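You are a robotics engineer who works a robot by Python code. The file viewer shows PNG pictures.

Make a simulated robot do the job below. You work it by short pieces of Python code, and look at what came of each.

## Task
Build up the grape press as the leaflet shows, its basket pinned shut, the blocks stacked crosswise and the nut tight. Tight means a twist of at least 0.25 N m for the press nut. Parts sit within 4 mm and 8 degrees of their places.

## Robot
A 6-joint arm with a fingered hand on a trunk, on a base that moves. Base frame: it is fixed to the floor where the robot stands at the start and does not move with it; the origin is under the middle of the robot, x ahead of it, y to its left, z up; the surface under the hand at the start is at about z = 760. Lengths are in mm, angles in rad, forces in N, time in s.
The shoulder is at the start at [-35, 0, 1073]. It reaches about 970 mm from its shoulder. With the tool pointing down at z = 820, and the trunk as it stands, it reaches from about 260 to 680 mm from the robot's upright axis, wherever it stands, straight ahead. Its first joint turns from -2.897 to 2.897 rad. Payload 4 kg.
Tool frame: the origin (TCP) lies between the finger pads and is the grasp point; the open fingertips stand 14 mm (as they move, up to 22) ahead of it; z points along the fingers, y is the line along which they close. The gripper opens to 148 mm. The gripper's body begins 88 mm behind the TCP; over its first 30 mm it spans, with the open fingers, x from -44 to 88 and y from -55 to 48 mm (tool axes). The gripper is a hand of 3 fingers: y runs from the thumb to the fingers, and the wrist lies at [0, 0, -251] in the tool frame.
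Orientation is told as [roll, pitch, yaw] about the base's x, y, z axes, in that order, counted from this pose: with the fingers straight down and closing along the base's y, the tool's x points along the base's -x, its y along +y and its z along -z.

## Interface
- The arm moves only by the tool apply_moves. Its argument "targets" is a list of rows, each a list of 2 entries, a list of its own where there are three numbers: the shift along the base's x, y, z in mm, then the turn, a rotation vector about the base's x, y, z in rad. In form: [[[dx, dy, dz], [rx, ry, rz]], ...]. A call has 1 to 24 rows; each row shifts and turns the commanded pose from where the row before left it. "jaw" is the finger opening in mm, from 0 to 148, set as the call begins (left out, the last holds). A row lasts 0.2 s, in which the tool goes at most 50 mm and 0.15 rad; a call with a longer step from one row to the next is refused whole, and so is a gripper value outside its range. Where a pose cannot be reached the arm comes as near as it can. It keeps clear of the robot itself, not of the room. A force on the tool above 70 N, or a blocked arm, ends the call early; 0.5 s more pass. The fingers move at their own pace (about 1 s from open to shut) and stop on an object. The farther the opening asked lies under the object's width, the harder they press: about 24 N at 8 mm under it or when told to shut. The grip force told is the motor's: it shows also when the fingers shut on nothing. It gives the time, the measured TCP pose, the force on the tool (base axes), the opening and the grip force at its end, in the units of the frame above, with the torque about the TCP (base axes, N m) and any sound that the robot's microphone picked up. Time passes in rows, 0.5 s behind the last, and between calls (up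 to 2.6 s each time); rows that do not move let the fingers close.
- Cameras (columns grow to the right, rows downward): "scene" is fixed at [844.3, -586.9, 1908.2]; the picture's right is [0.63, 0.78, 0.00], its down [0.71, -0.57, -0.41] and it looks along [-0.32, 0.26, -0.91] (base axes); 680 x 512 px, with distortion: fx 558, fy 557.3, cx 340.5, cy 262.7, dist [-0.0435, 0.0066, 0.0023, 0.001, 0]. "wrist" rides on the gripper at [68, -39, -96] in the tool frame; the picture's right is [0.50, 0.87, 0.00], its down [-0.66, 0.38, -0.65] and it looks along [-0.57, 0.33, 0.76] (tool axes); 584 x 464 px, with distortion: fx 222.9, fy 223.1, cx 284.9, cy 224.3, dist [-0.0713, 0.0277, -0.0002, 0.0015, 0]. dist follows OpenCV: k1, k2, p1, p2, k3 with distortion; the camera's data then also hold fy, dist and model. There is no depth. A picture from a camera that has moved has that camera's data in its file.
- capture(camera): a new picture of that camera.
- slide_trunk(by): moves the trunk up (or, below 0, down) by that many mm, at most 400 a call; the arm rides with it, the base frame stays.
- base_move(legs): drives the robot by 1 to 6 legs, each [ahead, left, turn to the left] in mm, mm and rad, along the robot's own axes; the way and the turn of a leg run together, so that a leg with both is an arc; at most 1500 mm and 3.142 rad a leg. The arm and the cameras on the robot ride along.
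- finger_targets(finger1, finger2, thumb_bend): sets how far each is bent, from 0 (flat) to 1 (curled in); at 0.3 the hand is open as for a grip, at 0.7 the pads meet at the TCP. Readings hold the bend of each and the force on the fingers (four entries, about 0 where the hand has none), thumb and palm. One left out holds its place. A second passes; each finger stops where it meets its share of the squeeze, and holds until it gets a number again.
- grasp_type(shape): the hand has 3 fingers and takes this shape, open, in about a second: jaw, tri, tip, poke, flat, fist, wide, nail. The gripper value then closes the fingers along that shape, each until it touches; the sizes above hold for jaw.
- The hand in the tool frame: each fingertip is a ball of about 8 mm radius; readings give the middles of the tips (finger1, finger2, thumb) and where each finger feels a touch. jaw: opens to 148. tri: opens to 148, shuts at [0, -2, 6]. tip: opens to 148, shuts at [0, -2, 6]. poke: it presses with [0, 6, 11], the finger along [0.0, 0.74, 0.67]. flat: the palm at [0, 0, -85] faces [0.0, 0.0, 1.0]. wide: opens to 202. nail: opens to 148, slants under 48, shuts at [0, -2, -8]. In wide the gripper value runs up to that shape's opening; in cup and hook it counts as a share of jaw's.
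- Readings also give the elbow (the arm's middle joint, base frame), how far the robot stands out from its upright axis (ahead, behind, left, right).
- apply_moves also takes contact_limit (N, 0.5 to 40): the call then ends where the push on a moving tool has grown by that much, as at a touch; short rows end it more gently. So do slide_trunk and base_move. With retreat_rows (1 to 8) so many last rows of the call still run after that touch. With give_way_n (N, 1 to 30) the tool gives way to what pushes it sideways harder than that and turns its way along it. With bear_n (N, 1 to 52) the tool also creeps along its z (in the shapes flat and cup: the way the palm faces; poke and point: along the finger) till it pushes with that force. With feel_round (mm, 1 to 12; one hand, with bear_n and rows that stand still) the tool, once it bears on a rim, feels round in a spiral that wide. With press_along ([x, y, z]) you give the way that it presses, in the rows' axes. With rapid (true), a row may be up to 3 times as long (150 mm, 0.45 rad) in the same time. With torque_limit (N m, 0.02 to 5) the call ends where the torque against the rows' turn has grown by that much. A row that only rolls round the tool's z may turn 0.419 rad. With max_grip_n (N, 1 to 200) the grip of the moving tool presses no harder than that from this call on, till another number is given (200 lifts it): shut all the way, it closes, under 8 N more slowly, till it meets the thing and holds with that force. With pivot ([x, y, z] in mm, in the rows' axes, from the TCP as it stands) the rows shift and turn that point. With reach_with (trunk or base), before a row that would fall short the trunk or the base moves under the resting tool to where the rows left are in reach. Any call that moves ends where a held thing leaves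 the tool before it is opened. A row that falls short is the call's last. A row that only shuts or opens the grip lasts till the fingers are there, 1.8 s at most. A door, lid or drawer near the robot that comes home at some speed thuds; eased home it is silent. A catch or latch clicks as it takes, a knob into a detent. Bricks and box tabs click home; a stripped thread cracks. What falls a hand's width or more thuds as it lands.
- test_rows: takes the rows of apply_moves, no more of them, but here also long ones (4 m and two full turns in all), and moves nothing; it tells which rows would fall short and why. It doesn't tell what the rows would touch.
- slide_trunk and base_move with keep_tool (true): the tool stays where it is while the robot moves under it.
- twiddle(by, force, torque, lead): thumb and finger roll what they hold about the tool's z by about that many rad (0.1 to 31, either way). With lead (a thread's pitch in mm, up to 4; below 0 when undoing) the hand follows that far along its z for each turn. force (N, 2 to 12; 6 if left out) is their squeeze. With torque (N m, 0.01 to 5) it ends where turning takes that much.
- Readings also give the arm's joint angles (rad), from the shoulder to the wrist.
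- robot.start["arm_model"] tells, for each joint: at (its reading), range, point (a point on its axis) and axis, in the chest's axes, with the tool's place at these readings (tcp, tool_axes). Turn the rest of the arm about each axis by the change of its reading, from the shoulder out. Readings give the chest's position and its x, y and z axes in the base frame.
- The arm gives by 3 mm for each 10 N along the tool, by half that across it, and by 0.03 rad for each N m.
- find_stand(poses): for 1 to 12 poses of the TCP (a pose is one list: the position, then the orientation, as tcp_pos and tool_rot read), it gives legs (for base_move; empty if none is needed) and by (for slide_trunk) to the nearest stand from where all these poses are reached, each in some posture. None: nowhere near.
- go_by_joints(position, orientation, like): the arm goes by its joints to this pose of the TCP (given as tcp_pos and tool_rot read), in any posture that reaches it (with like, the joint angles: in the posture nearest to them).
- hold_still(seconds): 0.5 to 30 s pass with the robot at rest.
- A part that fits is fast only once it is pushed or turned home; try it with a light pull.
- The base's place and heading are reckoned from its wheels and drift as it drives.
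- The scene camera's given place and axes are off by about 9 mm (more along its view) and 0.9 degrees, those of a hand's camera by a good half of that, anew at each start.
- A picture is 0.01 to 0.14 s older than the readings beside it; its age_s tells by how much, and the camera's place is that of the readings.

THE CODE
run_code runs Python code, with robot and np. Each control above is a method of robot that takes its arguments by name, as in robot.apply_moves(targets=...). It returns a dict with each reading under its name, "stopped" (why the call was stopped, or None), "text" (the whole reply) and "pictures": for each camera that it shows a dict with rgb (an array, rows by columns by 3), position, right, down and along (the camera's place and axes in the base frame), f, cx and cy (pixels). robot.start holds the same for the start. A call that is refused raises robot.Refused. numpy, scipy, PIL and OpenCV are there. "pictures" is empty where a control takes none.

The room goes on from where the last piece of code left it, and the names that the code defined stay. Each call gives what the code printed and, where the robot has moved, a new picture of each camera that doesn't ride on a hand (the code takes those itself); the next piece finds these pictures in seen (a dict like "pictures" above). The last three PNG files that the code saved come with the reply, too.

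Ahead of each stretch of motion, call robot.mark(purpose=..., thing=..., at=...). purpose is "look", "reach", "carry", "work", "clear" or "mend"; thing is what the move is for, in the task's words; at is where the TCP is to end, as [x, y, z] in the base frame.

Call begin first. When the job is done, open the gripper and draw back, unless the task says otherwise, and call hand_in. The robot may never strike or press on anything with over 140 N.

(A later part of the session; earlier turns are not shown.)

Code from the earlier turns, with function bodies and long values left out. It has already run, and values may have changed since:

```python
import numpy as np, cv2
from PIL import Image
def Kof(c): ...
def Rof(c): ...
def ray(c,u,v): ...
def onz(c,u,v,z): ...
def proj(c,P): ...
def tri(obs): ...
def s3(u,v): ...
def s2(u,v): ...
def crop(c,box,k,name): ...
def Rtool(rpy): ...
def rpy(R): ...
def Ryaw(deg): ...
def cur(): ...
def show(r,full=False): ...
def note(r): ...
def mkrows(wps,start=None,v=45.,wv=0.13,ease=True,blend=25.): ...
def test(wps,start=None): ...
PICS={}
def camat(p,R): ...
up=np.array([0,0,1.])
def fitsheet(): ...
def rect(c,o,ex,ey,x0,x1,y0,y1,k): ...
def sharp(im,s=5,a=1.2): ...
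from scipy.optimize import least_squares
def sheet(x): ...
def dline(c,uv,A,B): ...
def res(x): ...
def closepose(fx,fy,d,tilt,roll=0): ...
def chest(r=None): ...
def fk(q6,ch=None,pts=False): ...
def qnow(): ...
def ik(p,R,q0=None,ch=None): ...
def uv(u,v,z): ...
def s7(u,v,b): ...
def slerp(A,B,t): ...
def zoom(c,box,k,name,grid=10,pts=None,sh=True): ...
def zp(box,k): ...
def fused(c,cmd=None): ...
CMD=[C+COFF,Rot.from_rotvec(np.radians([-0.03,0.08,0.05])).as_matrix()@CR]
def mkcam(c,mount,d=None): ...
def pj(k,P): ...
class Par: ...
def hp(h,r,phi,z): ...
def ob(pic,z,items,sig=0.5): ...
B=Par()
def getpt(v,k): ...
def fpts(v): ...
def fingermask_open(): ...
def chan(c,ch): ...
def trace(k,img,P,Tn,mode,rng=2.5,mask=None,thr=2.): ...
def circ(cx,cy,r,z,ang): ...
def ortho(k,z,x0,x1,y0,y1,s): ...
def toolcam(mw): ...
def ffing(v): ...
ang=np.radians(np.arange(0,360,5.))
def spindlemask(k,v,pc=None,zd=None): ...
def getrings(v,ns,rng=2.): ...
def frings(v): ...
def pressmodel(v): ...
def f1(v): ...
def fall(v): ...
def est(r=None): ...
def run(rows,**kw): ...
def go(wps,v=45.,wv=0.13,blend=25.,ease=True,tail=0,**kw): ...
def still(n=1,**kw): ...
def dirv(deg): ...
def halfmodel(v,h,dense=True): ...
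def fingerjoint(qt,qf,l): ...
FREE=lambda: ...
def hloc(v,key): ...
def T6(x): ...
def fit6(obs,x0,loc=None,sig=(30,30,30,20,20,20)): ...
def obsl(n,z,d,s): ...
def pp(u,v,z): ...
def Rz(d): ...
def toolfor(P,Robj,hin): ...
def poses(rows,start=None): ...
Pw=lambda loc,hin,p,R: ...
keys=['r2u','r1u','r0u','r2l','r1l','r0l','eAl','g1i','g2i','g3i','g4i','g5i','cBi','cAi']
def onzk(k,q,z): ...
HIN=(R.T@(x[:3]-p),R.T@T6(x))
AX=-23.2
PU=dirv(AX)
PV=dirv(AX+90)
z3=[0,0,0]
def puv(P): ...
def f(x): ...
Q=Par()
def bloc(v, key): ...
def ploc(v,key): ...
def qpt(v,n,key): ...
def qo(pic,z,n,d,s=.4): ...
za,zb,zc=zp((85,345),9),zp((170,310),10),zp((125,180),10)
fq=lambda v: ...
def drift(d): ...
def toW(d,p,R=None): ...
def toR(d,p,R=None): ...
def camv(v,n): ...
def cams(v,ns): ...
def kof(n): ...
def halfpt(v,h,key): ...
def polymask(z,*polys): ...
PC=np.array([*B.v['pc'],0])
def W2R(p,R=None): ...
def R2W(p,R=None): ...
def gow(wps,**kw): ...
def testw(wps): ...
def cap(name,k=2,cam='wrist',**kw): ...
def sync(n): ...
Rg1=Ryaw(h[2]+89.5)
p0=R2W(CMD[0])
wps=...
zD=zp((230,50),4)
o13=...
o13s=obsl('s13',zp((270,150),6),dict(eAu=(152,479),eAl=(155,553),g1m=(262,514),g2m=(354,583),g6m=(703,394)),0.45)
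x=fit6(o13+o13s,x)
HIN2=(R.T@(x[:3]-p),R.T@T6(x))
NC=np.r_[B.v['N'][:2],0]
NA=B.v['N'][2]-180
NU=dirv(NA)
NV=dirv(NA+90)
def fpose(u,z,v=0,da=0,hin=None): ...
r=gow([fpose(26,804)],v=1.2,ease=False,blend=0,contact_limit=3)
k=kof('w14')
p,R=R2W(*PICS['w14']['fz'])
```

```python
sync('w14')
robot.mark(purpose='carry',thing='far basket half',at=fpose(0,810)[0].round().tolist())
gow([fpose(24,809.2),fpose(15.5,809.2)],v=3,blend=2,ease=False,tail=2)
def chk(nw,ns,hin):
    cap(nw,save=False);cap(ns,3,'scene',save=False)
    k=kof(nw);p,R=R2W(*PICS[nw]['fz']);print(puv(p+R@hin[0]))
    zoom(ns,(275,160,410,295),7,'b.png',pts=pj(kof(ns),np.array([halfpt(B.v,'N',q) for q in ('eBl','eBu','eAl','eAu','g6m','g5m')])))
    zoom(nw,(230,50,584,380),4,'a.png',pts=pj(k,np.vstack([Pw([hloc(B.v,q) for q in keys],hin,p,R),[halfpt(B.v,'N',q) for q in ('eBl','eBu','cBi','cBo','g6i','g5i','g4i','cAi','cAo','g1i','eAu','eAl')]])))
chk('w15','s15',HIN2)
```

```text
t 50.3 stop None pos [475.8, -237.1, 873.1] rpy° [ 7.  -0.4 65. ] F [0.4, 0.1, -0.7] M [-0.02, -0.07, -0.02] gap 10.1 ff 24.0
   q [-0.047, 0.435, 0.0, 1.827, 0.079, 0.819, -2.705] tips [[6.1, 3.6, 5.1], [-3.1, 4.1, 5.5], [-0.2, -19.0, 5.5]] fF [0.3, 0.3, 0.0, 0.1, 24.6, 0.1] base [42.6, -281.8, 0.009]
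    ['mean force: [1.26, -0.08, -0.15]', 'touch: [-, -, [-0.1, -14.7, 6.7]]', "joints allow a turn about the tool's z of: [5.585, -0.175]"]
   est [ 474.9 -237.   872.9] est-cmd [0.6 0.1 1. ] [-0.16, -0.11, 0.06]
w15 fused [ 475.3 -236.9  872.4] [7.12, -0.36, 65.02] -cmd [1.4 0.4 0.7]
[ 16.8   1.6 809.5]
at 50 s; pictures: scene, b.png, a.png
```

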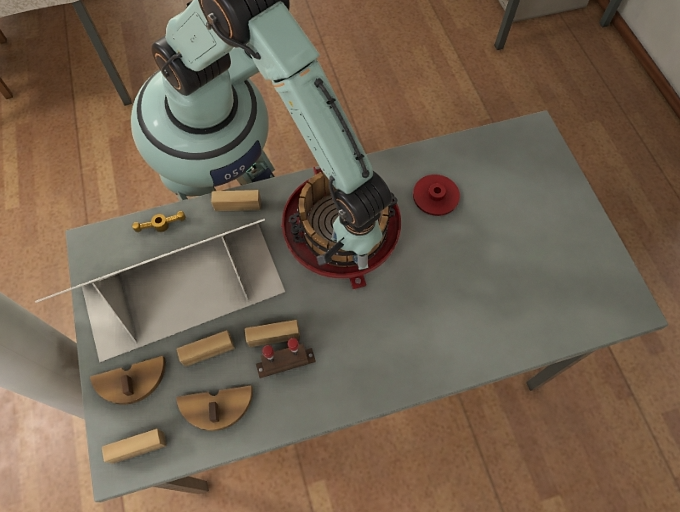

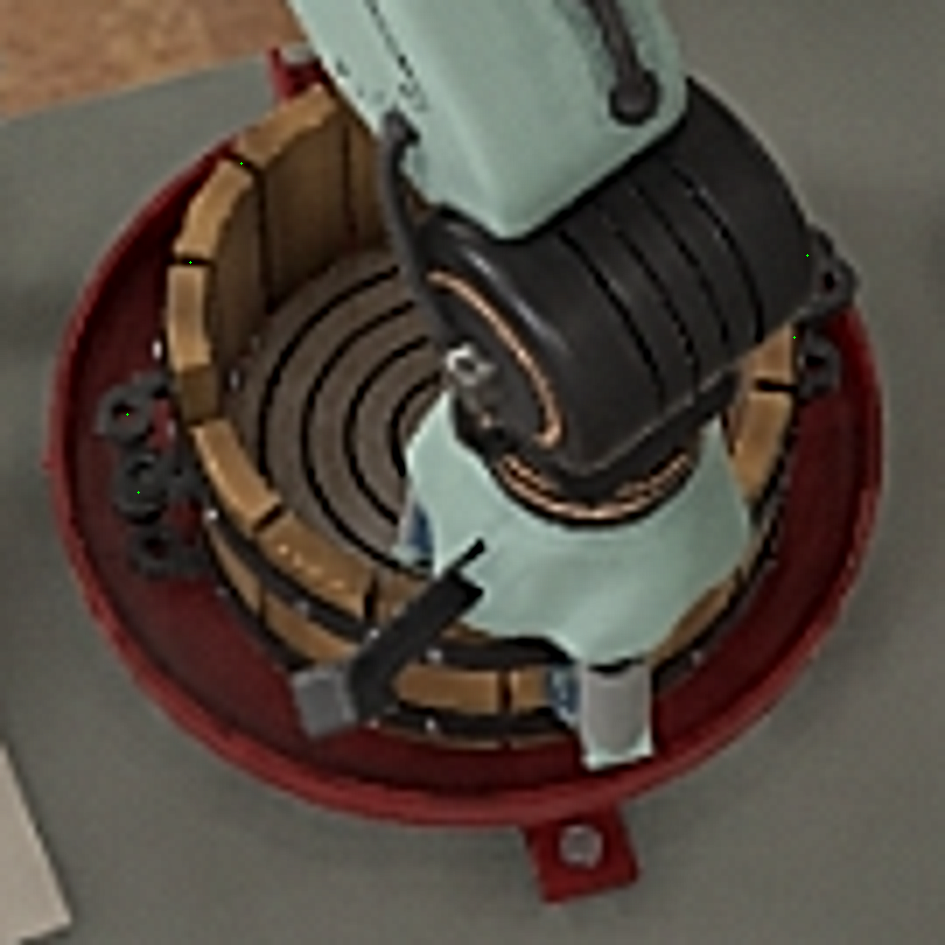

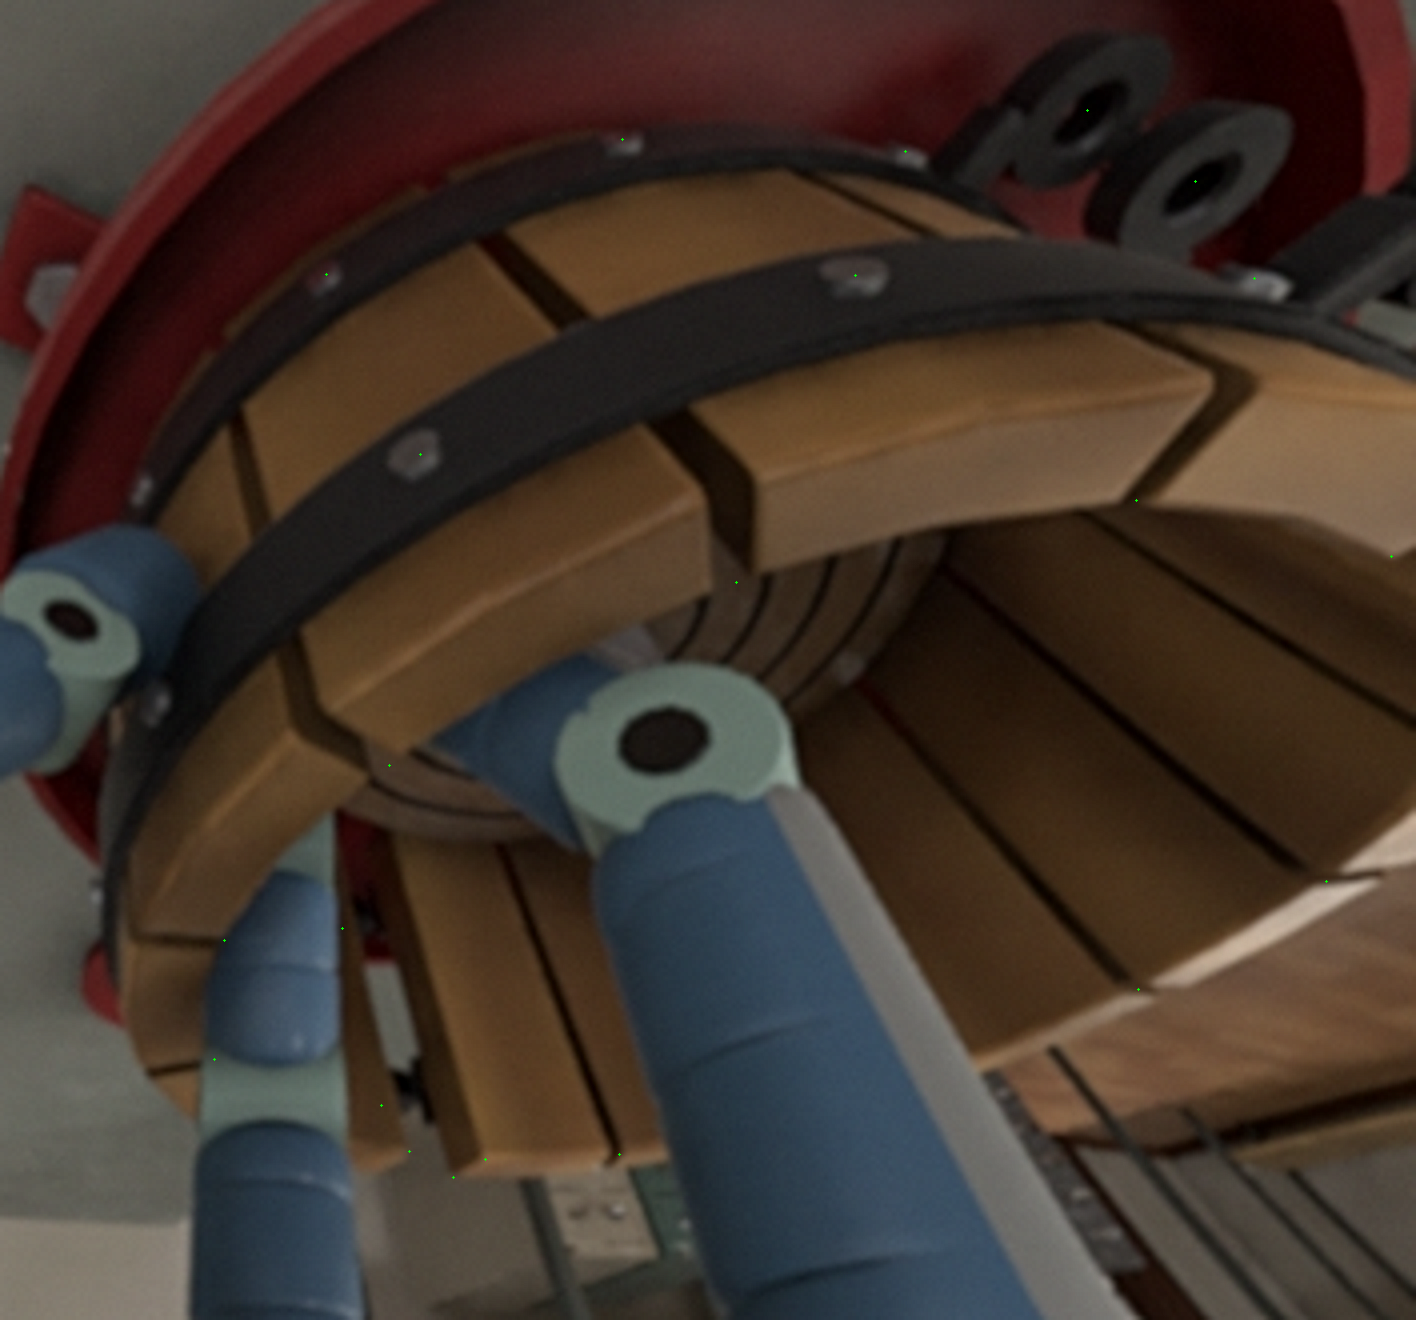

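```python
def relfit(n,z,dF,dN,extra=(),s=0.8):
    L=Par();L.add('F',[*NC[:2],NA]);L.add('d',np.zeros(6),[1,1,.7,.15,.15,.2]);L.add('N',B.v['N'],[.4,.4,.15])
    def f(v):
        vv=dict(B.v,F=v['F'],N=v['N']);vv['d'+n]=v['d'];k=camv(vv,n)
        r=[(pj(k,halfpt(vv,h,key))[0]-np.array(z(*q)))/s for h,d in(('F',dF),('N',dN)) for key,q in d.items()]
        return r+[(pj(kk,halfpt(vv,h,key))[0]-q)/sg for h,ol in extra for kk,key,q,sg in ol]
    L.solve(f);L.show();print(np.round(np.concatenate(f(L.v)),1))
    vv=dict(B.v,F=L.v['F'],N=L.v['N'])
    for a,b_ in(('eAu','eBu'),('eBu','eAu')):
        d=halfpt(vv,'F',a)-halfpt(vv,'N',b_);print('F',a,'minus N: u %.1f v %.1f'%(d@NU,d@NV))
    return L
zS=zp((275,160),7)
L=relfit('w15',zD,dict(r2u=(415,453),r1u=(854,276),r0u=(1259,286),r2l=(324,277),r1l=(623,144),r0l=(909,157),eAl=(1094,113),g1i=(1135,502),g2i=(731,581),g3i=(380,765),cBi=(405,1150),g4i=(222,941)),
  dict(eBl=(1203,183),g5i=(1322,878),g4i=(1135,990),g1i=(611,1158),cAi=(484,1158),cAo=(455,1178)),[('F',obsl('s15',zS,dict(eBu=(829,281),eAl=(157,550),g6m=(774,386),g1m=(267,517)),.45))])
```

```text
F [402.48, -205.78, -23.31] ± [0.39, 0.36, 0.18]
d [-0.35, 0.33, 0.29, 0.1, -0.22, 0.16] ± [0.4, 0.41, 0.2, 0.09, 0.1, 0.15]
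N [387.19, -200.0, 156.48] ± [0.34, 0.33, 0.14]
[ 0.8  0.6 -0.1  0.3 -1.1 -1.4  0.5 -0.6 -0.3 -1.1 -0.8 -1.2 -1.3 -0.   0.2  0.5  0.9  1.   1.5  0.3  0.6  1.1 -0.7  0.  -1.4 -0.4  1.   1.7  0.3
  0.5  1.6 -1.4 -0.7 -0.1 -1.6 -0.8 -0.4  1.3 -0.5 -0.8  0.4  0.7  1.5  0.5]
F eAu minus N: u 16.7 v 0.8
F eBu minus N: u 15.9 v 0.8
at 50 s; pictures: none, as the robot has not moved
```

```python
M=drift(B.v['st2'])
d=M.T@(-16.3*NU-1.0*NV)
w_=np.array([0,0,np.radians(-0.2)])
fr=np.array([.15,.22,.22,.2,.13,.08])
run([[(d*f_).tolist(),(w_*f_).tolist()] for f_ in fr]+[[z3,z3]]*2)
chk('w16','s16',HIN2)
```

```text
t 52.0 stop None pos [459.8, -231.7, 872.5] rpy° [ 7.2 -0.3 65. ] F [0.3, -0.5, -2.9] M [-0.05, -0.08, -0.01] gap 10.0 ff 24.1
   q [-0.061, 0.403, 0.0, 1.887, 0.079, 0.789, -2.693] tips [[6.1, 3.6, 5.1], [-3.1, 4.1, 5.5], [-0.1, -18.1, 5.9]] fF [0.2, 0.3, 0.0, 0.1, 23.3, 0.0] base [42.6, -281.8, 0.009]
    ['mean force: [0.17, -0.45, -2.8]', 'touch: [-, -, [-0.2, -14.4, 5.8]]', "joints allow a turn about the tool's z of: [5.585, -0.175]"]
   est [ 458.9 -231.6  872.8] est-cmd [-0.   0.   0.9] [-0.18, -0.08, 0.27]
w16 fused [ 459.2 -231.6  872.6] [7.15, -0.35, 65.02] -cmd [0.5 0.  0.9]
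[ -0.    0.2 809.7]
at 52 s; pictures: scene, b.png, a.png
```

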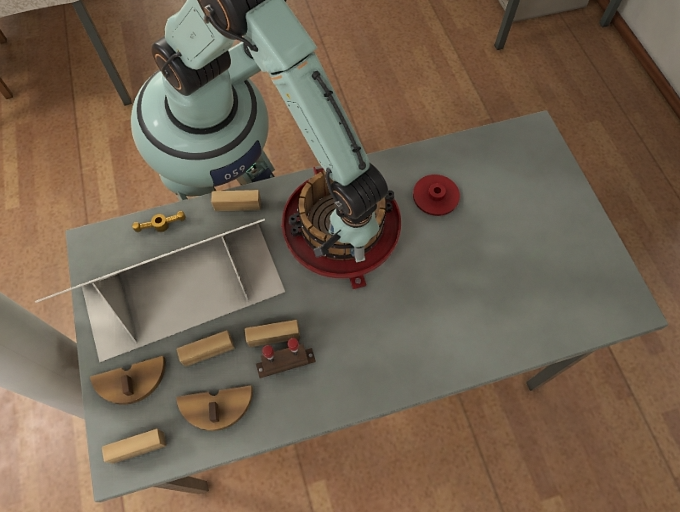

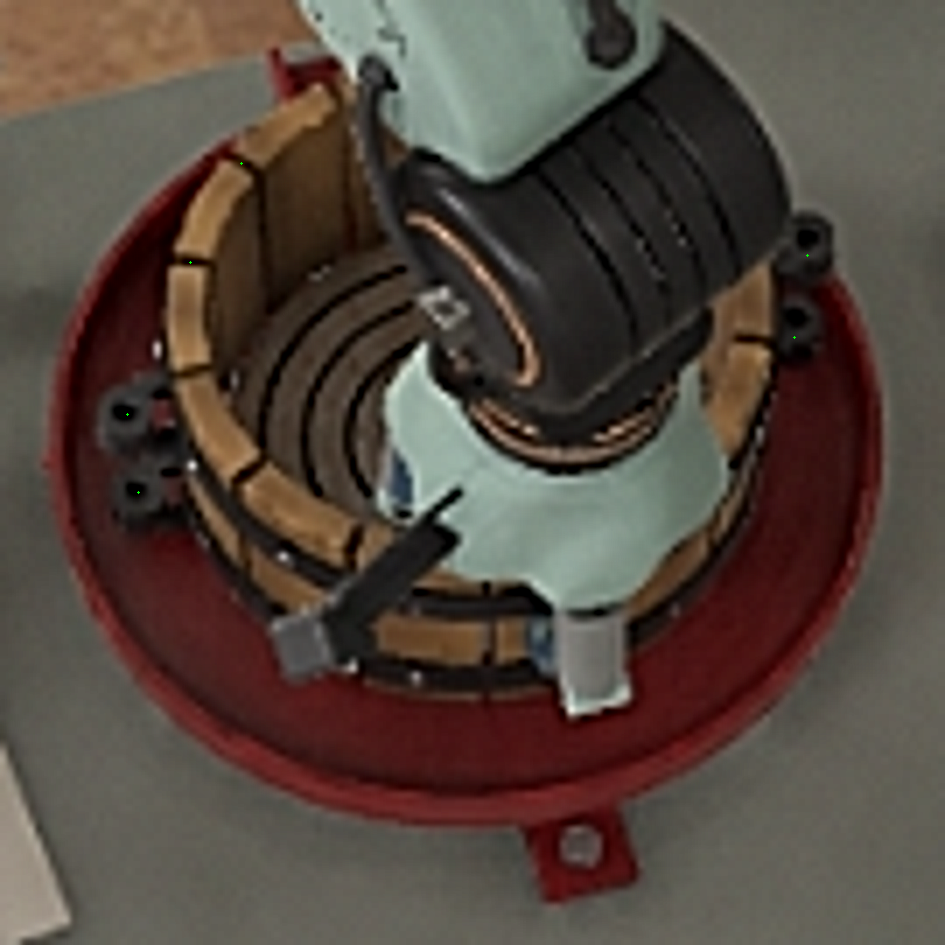

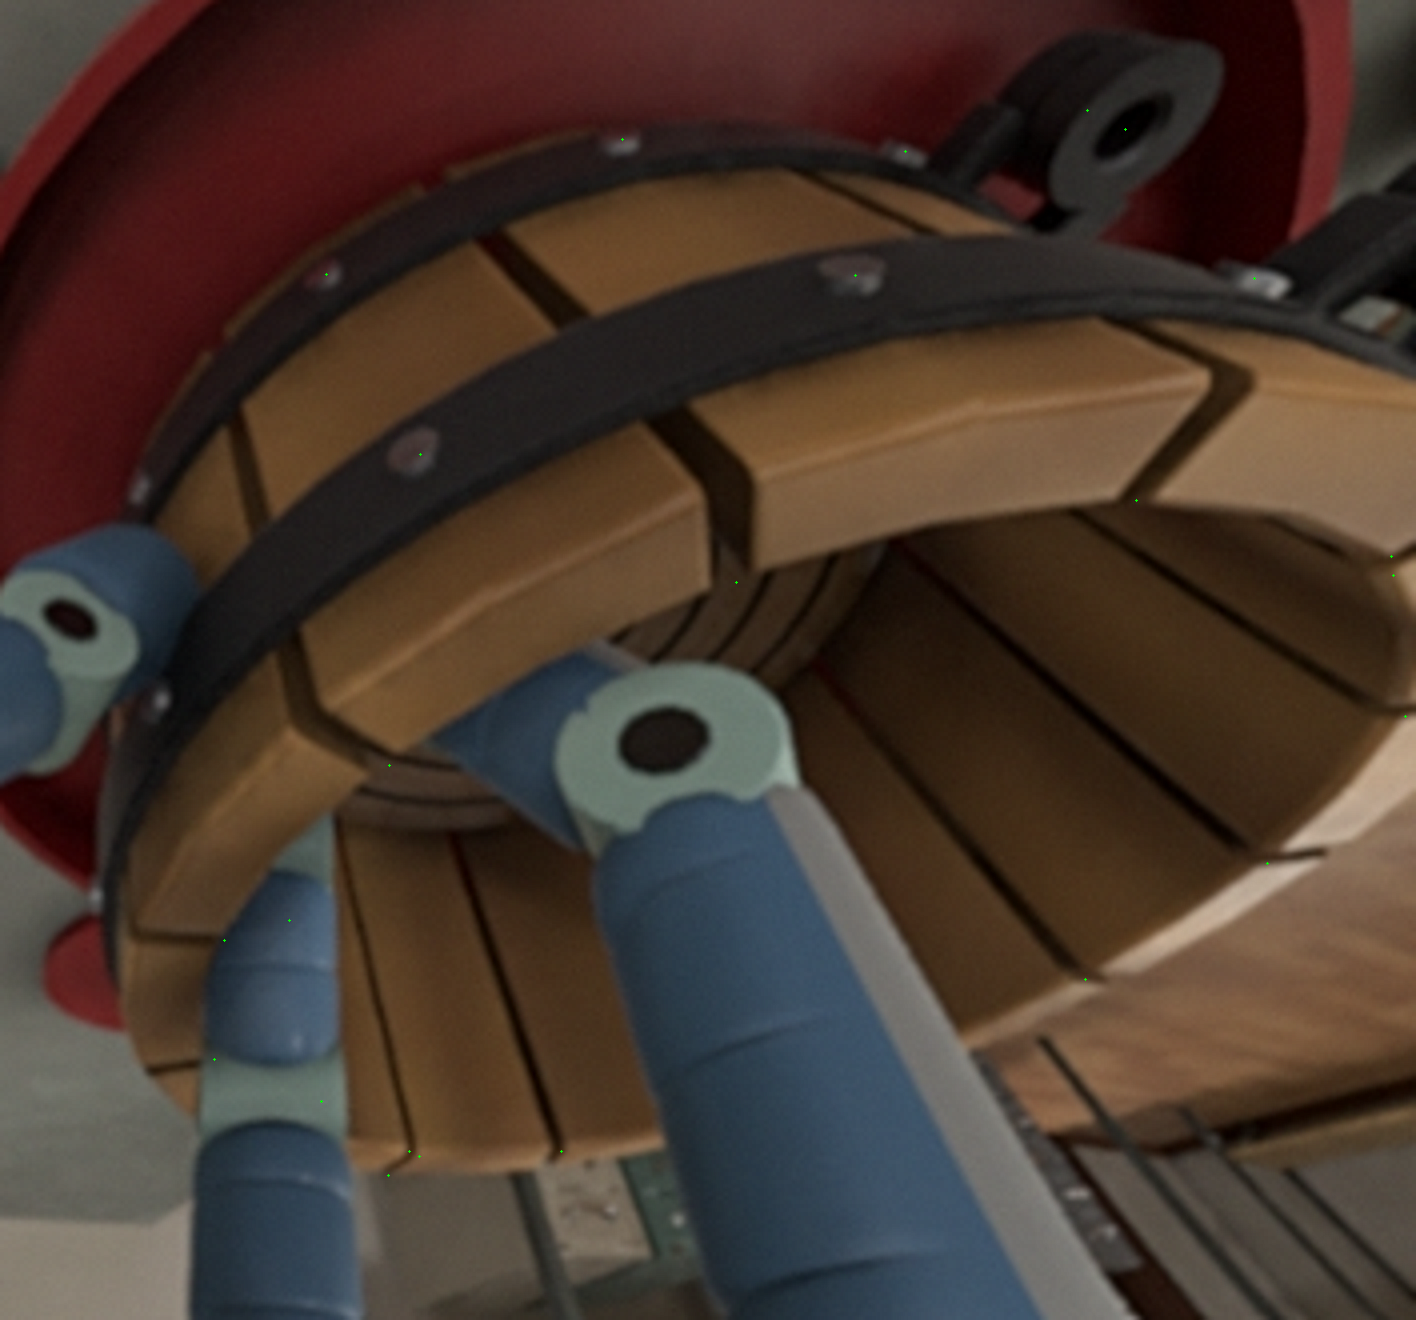

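```python
L=relfit('w16',zD,dict(r2u=(413,450),r1u=(852,273),r0u=(1257,283),r2l=(322,275),r1l=(621,143),r0l=(907,154),g1i=(1134,499),g2i=(731,579),g3i=(379,763),g4i=(221,939),cAi=(1389,555),cBi=(405,1153)),
  dict(eBl=(1133,124),g6i=(1400,710),g5i=(1262,856),g4i=(1083,979),g1i=(557,1152),cBi=(1393,573)),[('F',obsl('s16',zS,dict(eBu=(812,240),eBl=(798,322),g6m=(753,342),g1m=(249,470),g2m=(355,543)),.45)),('N',obsl('s16',zS,dict(eBu=(126,413),eBl=(139,491)),.35))])
```

```text
F [386.61, -200.17, -23.51] ± [0.34, 0.31, 0.17]
d [-0.57, 0.62, 0.26, 0.08, -0.09, 0.06] ± [0.38, 0.34, 0.2, 0.09, 0.1, 0.14]
N [387.4, -199.98, 156.44] ± [0.3, 0.28, 0.13]
[ 1.1  0.5  0.   0.1 -1.6 -1.3  0.5 -0.7 -0.4 -1.5 -1.2 -0.8 -0.2  0.3  0.6  0.4  1.5  0.1 -0.8  0.1 -0.1  0.8  0.1 -0.2 -2.3  0.1  1.1  1.2  0.9
  1.8 -0.1 -0.3  0.1 -0.7  0.  -0.4 -1.6  0.5 -1.3  0.7  0.3  0.3  1.   0.   0.9 -1.9  0.2  0.4 -0.2  0.4]
F eAu minus N: u -0.6 v -0.5
F eBu minus N: u -0.7 v -0.5
at 52 s; pictures: none, as the robot has not moved
```

```python
robot.mark(purpose='clear',thing='far basket half',at=pp(80,0,945).round().tolist())
p0,Ra=CMD[0].copy(),CMD[1].copy();Rv=Ryaw(65)
rows=[[[0,0,-0.5],z3],[(-PU*2).tolist(),z3],[(-PU*3).tolist(),z3]]
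pa=p0-PU*5-up*.5
rows+=mkrows([(p0-PU*6+up*30,slerp(Ra,Rv,.7)),(p0-PU*2+up*55,Rv),(p0+PU*20-PV*10+up*85,Ryaw(50))],start=(pa,Ra),v=22,blend=10)
run(rows,jaw=46)
cap('w17');cap('s17',3,'scene',save=False)
tk=toolcam(B.v['mw'])
def joint(q,which,l):
    f=lambda x:pj(tk,[l,-x[0],x[1]] if which=='t' else [x[0]*.866+l*.5,x[0]*.5-l*.866,x[1]])[0]-np.array(s2(*q))
    return least_squares(f,[50,-30]).x
for nm,q,wh,l in [('f82 kn',(1018,443),'f',10.7),('f82 di',(954,306),'f',8),('f46 kn',(974,443),'f',10.7),('f46 di',(829,346),'f',8),('f34 kn',(919,444),'f',10.7),('f34 di',(778,361),'f',8),('f6 kn',(784,473),'f',10.7),('t82 kn',(209,441),'t',10.7),('t82 di',(244,306),'t',8),('t55 kn',(193,441),'t',10.7),('t55 di',(355,355),'t',8),('t34 kn',(274,441),'t',10.7),('t34 di',(436,386),'t',8),('t18 kn',(346,451),'t',10.7),('t18 di',(495,411),'t',8),('f82 base',(1000,850),'f',11),('f6 base',(955,832),'f',11),('t18 base',(285,825),'t',11)]:
    print(nm,joint(q,wh,l))
def trik(obs):
    f=lambda P:np.concatenate([pj(kof(n),P)[0]-q for n,q in obs]);s=least_squares(f,[300,-300,900]);return s.x,s.fun
LBL=trik([('w3',s2(320,213)),('w11',s2(460,456)),('w9',s2(443,501))]);print(puv(LBL[0]),LBL[1])
LTL=trik([('s0',zc(1400,394)),('w1',s2(908,531))]);print(puv(LTL[0]),LTL[1])
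```

```text
t 55.3 stop None pos [473.4, -249.0, 957.3] rpy° [-0.2 -0.1 50.1] F [0.6, 0.2, -0.3] M [-0.01, 0.02, 0.02] gap 46.8 ff 0.2
   q [-0.058, 0.23, 0.0, 1.876, -0.012, 0.864, -2.368] tips [[26.4, 16.4, 6.2], [-26.6, 15.6, 5.5], [-0.9, -31.6, 6.5]] fF [0.0, 0.1, 0.0, 0.0, 0.0, 0.0] base [42.6, -281.8, 0.009]
    ["joints allow a turn about the tool's z of: [5.236, -0.524]"]
   est [ 472.9 -249.   957.1] est-cmd [-0.5 -0.3  0.1] [-0.01, -0.16, 0.07]
w17 fused [ 473.5 -248.7  957. ] [-0.11, -0.02, 50.09] -cmd [0.2 0.  0.1]
f82 kn [ 66.2 -48.5]
f82 di [ 78.7 -14.6]
f46 kn [ 62.6 -46.3]
f46 di [ 58.3 -10.8]
f34 kn [ 57.4 -43.4]
f34 di [48.8 -8.6]
f6 kn [ 39.5 -39.9]
t82 kn [ 66.2 -47.8]
t82 di [ 79.3 -14.4]
t55 kn [ 67.6 -48.7]
t55 di [ 58.8 -14.6]
t34 kn [ 59.9 -44.1]
t34 di [ 42.5 -13.2]
t18 kn [ 50.9 -41.1]
t18 di [ 29.3 -12.9]
f82 base [ 40.9 -85.1]
f6 base [ 38.6 -84. ]
t18 base [ 40.3 -84. ]
[ -85.9 -174.7  776.4] [ 0.6  0.9 -1.4  0.3 -0.  -0.5]
[  63.4 -165.2 1024.6] [ 0.1 -0.1 -0.1 -0. ]
at 55 s; pictures: scene, w17.png
```

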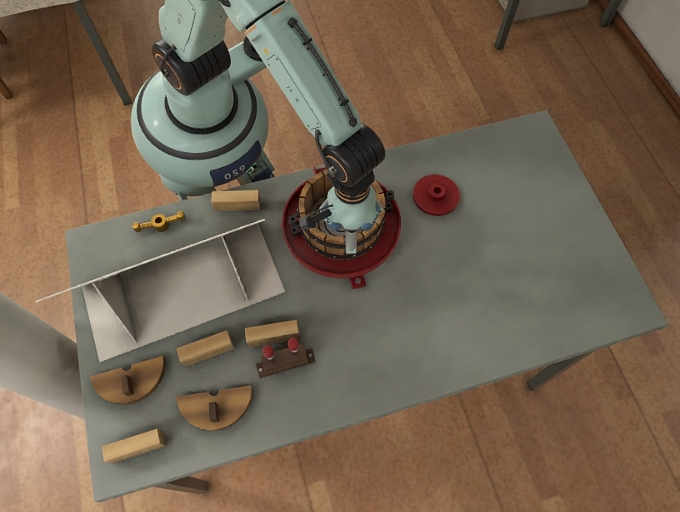

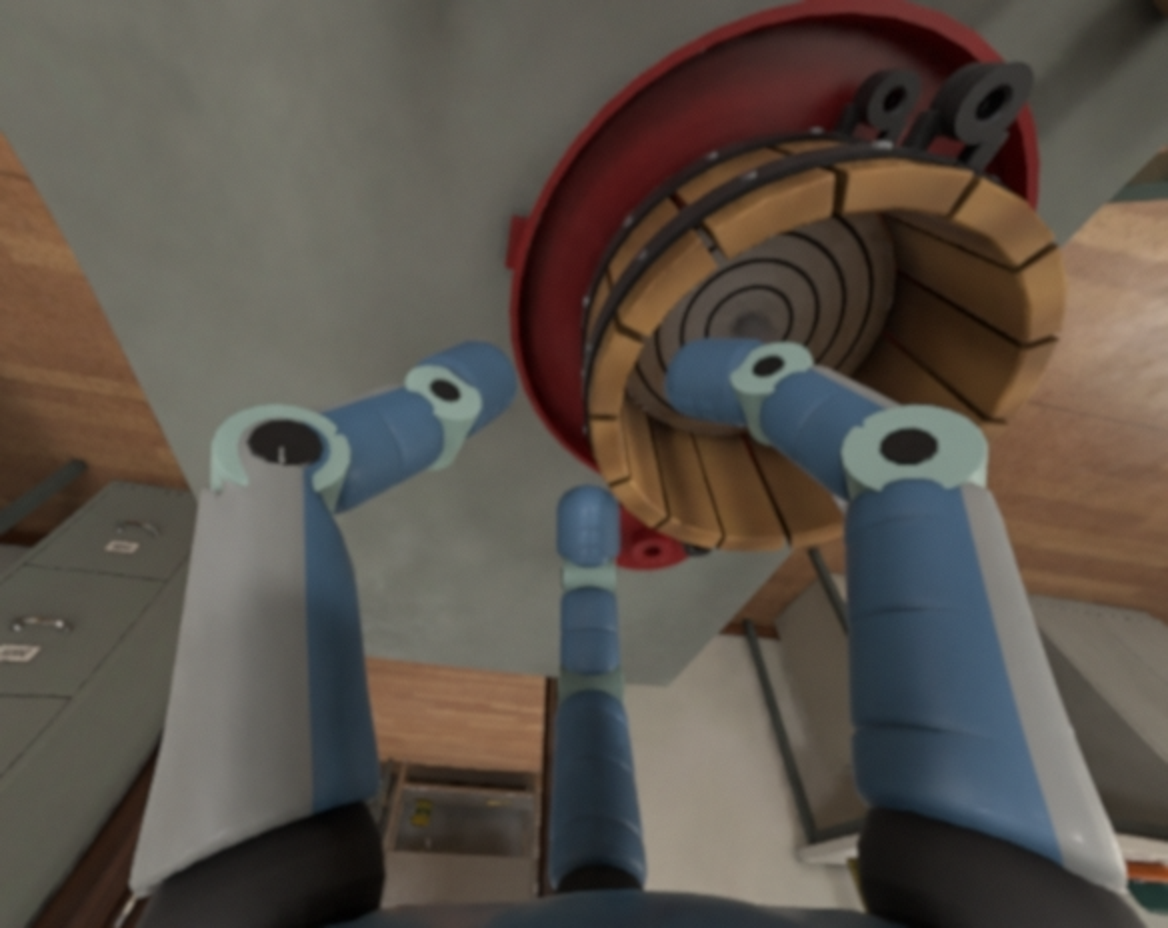

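```python
def fingerpts(r,az,n=5):
    kn=np.array([np.interp(r,[6,18,34,46,82],[39.5,49,58.5,63,66]),np.interp(r,[6,18,34,46,82],[-40,-41,-44,-46,-48.5])])
    di=np.array([np.interp(r,[6,18,34,46,82],[21,31,46,58,79]),np.interp(r,[6,18,34,46,82],[-9,-11,-10.5,-11,-14.5])])
    J=[(np.array([37,-95.]),11),(kn,11),(di,9),(np.array([r,5.5]),7.5)];out=[]
    for (a,ra),(b_,rb) in zip(J[:-1],J[1:]):
        for t in np.linspace(0,1,n+1)[1:]:
            q=a+(b_-a)*t;out.append([q[0]*np.cos(np.radians(az)),q[0]*np.sin(np.radians(az)),q[1],ra+(rb-ra)*t])
    return np.array(out)
aa=np.radians(np.arange(0,360,15))
PALM=np.array([[40*np.cos(a),44*np.sin(a),z,4] for a in aa for z in(-89,-100,-115,-132)]+[[r*np.cos(a),r*np.sin(a),-89,4] for a in aa[::2] for r in(15,28)])
BODY=np.array([[0,0,z,38] for z in(-160,-185,-210)]+[[0,0,-251,66],[73,-42,-104,17],[60,-35,-125,12],[45,-26,-145,12]])
def handpts(r):
    r=np.broadcast_to(r,3);return np.vstack([fingerpts(r[0],30),fingerpts(r[1],150),fingerpts(r[2],270),PALM,BODY])
LQ=[pp(-93,-175,762),pp(63.4,-165.2,1025),pp(108.6,-579.5,1027)]
def d_leaf(P):
    o_=LQ[1];e1=LQ[2]-LQ[1];L1=np.linalg.norm(e1);e1=e1/L1;e2=LQ[0]-LQ[1];e2=e2-e1*(e2@e1);L2=np.linalg.norm(e2);e2=e2/L2
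    X=P-o_;a=np.clip(X@e1,0,L1+10);b_=np.clip(X@e2,0,L2);return np.linalg.norm(X-a[:,None]*e1-b_[:,None]*e2,axis=1)-2
def d_cyl(P,c,r,zt):
    h=np.linalg.norm(P[:,:2]-c[:2],axis=1)-r;z=P[:,2]-zt;return np.where(z>0,np.hypot(np.maximum(h,0),z),h)
def d_wall(P):
    h=np.abs(np.linalg.norm(P[:,:2]-NC[:2],axis=1)-86)-5.7;z=P[:,2]-899.4;return np.where(z>0,np.hypot(np.maximum(h,0),z),h)
OBST={'leaf':d_leaf,'spindle':lambda P:d_cyl(P,PC,8,970),'wall':d_wall}
def clear(p,R,r,extra=None,arm=False):
    H=handpts(r)
    if extra is not None: H=np.vstack([H,extra])
    P=H[:,:3]@R.T+p;out={n:float((f(P)-H[:,3]).min()) for n,f in OBST.items()}
    if arm:
        q,e=ik(*W2R(p,R),QG[0]);QG[0]=q;J=fk(q,pts=True)[2];A=R2W(J[3]);W_=R2W(J[4])
        out['arm']=float(d_leaf(np.array([A+(W_-A)*t for t in np.linspace(0,1,12)])).min()-52);out['q4']=float(q[2]);out['q7']=3-abs(float(q[5]))
    return out
QG=[qnow()]
def pathclear(wps,r,extra=None,**kw):
    rows=mkrows([W2R(p,R) for p,R in wps],start=tuple(CMD),**kw);QG[0]=qnow()
    cs=[clear(*R2W(p,R),r,extra,arm=True) for p,R in poses(rows)[1::2]]
    o_={n:round(min(c[n] for c in cs),2) for n in cs[0]};print(len(rows),'rows, clearances',o_);return o_
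sync('w17')
PIN2=B.v['pin2'].copy();PIN1=B.v['pin1'].copy()
wps=[(pp(190,-90,965),Ryaw(-15)),(np.r_[PIN2[:2],915],Ryaw(-83))]
o_=pathclear(wps,31,blend=50,wv=.145);assert o_['leaf']>20
robot.mark(purpose='reach',thing='first pin',at=[553,-462,868])
gow(wps,blend=50,wv=.145,jaw=36)
cap('w18');cap('s18',3,'scene',save=False)
zoom('s18',(275,160,410,295),7,'b.png')
```

```text
18 rows, clearances {'leaf': 54.74, 'spindle': 62.04, 'wall': 45.06, 'arm': 170.39, 'q4': 1.47, 'q7': 0.66}
t 59.3 stop None pos [554.9, -460.7, 915.0] rpy° [ -0.1   0.2 -82.9] F [0.3, -0.5, 0.8] M [0.03, 0.0, 0.0] gap 37.1 ff 0.0
   q [0.34, 0.552, 0.0, 1.466, 0.068, 0.967, -0.487] tips [[21.7, 12.1, 6.7], [-21.0, 12.5, 5.9], [-0.2, -26.1, 6.9]] fF [0.1, 0.0, 0.1, 0.0, 0.0, 0.0] base [42.6, -281.8, 0.009]
    ["joints allow a turn about the tool's z of: [3.491, -2.443]"]
   est [ 554.5 -460.1  914.6] est-cmd [-0.2  0.3 -0.2] [0.1, 0.09, -0.23]
w18 fused [ 554.7 -460.   914.5] [-0.09, 0.14, -82.91] -cmd [ 0.1  0.6 -0.4]
at 59 s; pictures: scene, w18.png, b.png
```

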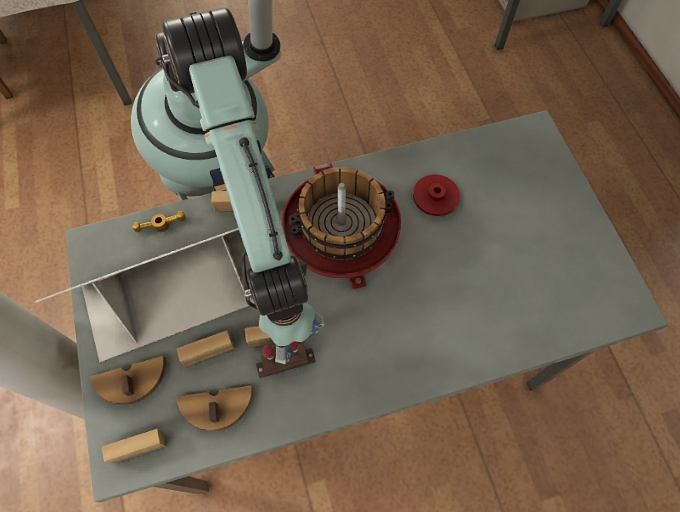

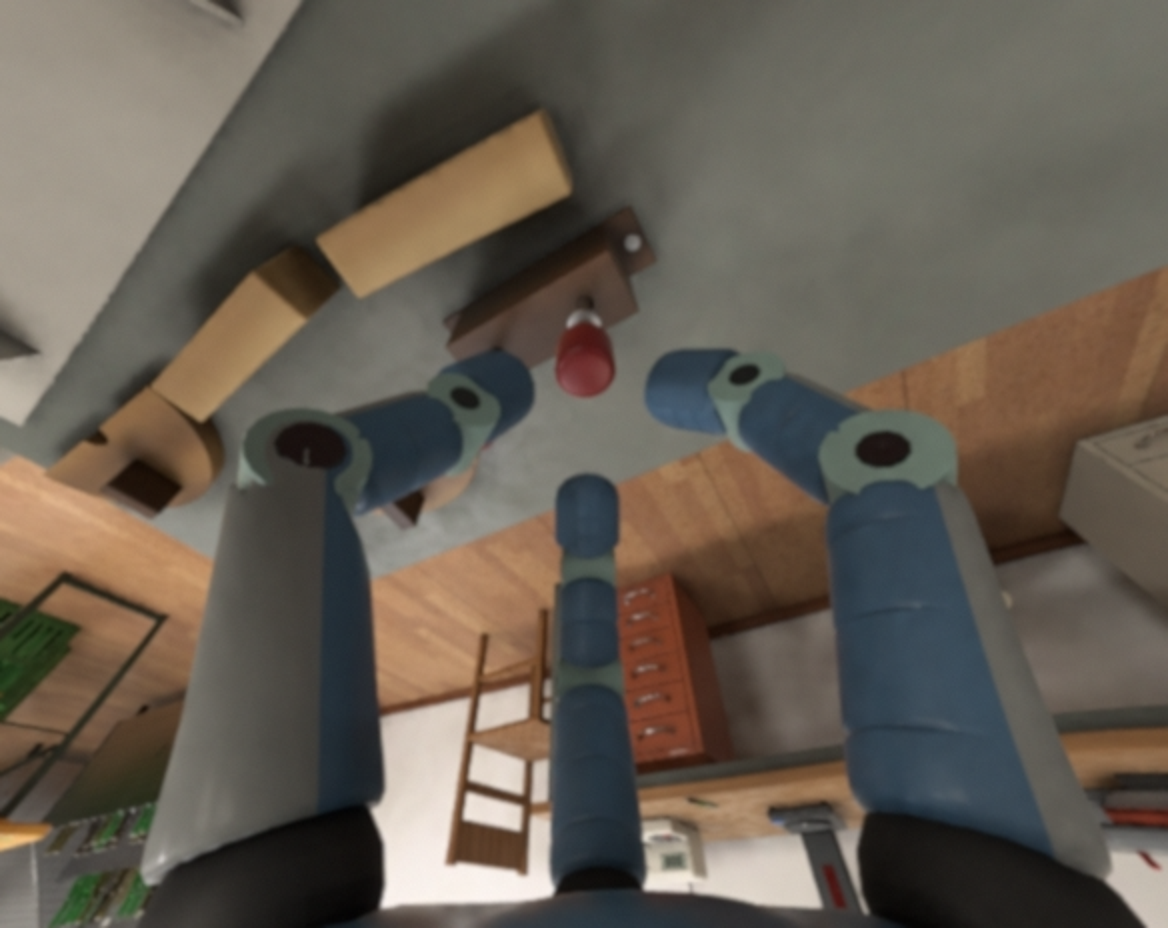

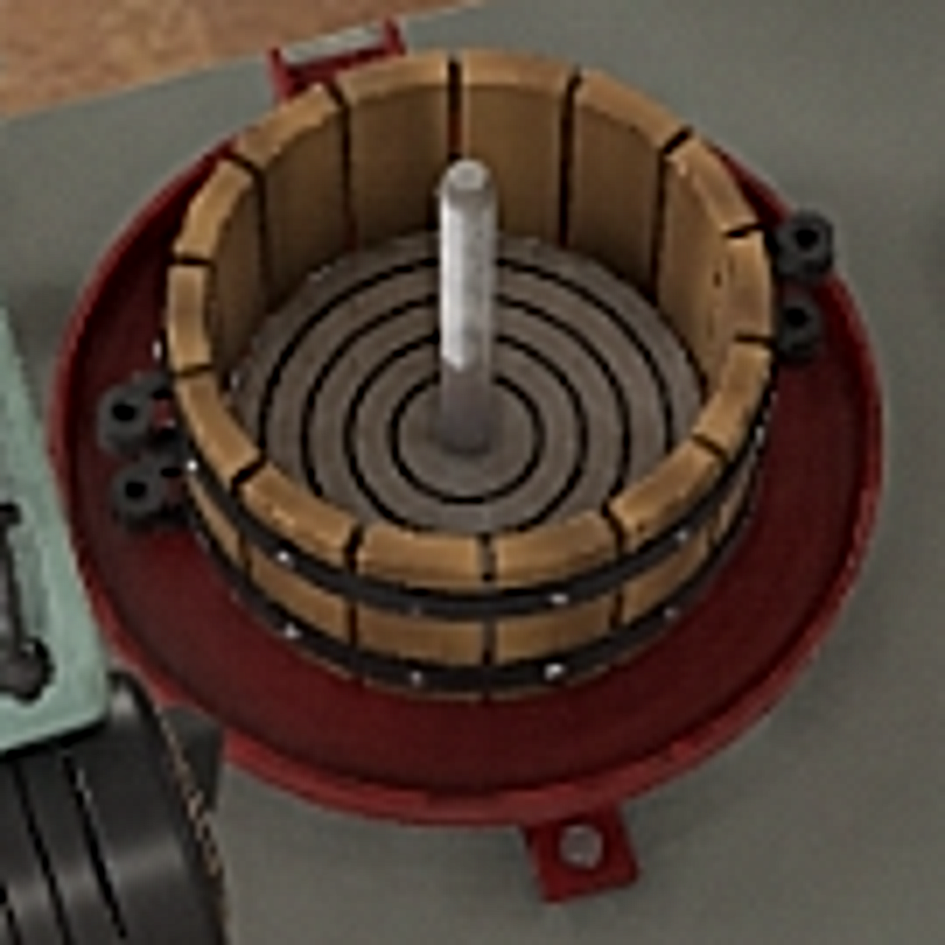

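```python
k=kof('w18')
pts=np.vstack([circ(*PIN2[:2],10,PIN2[2],ang[::4]),[[*PIN2[:2],z] for z in np.arange(790,875,10)],[B.v['bolt']],[qpt(Q.v,n,key) for n in'BC' for key in('+nt','-nt','+ft','-ft')]])
zoom('w18',(140,40,350,220),7,'a.png',pts=pj(k,pts))
a=zoom('w11',(360,290,430,360),10,None);b=zoom('w3',(190,255,260,325),10,None)
Image.fromarray(np.hstack([a,b])).save('b.png')
zoom('w17',(400,20,540,130),8,'c.png')
```

```text
at 59 s; pictures: a.png, b.png, c.png
```

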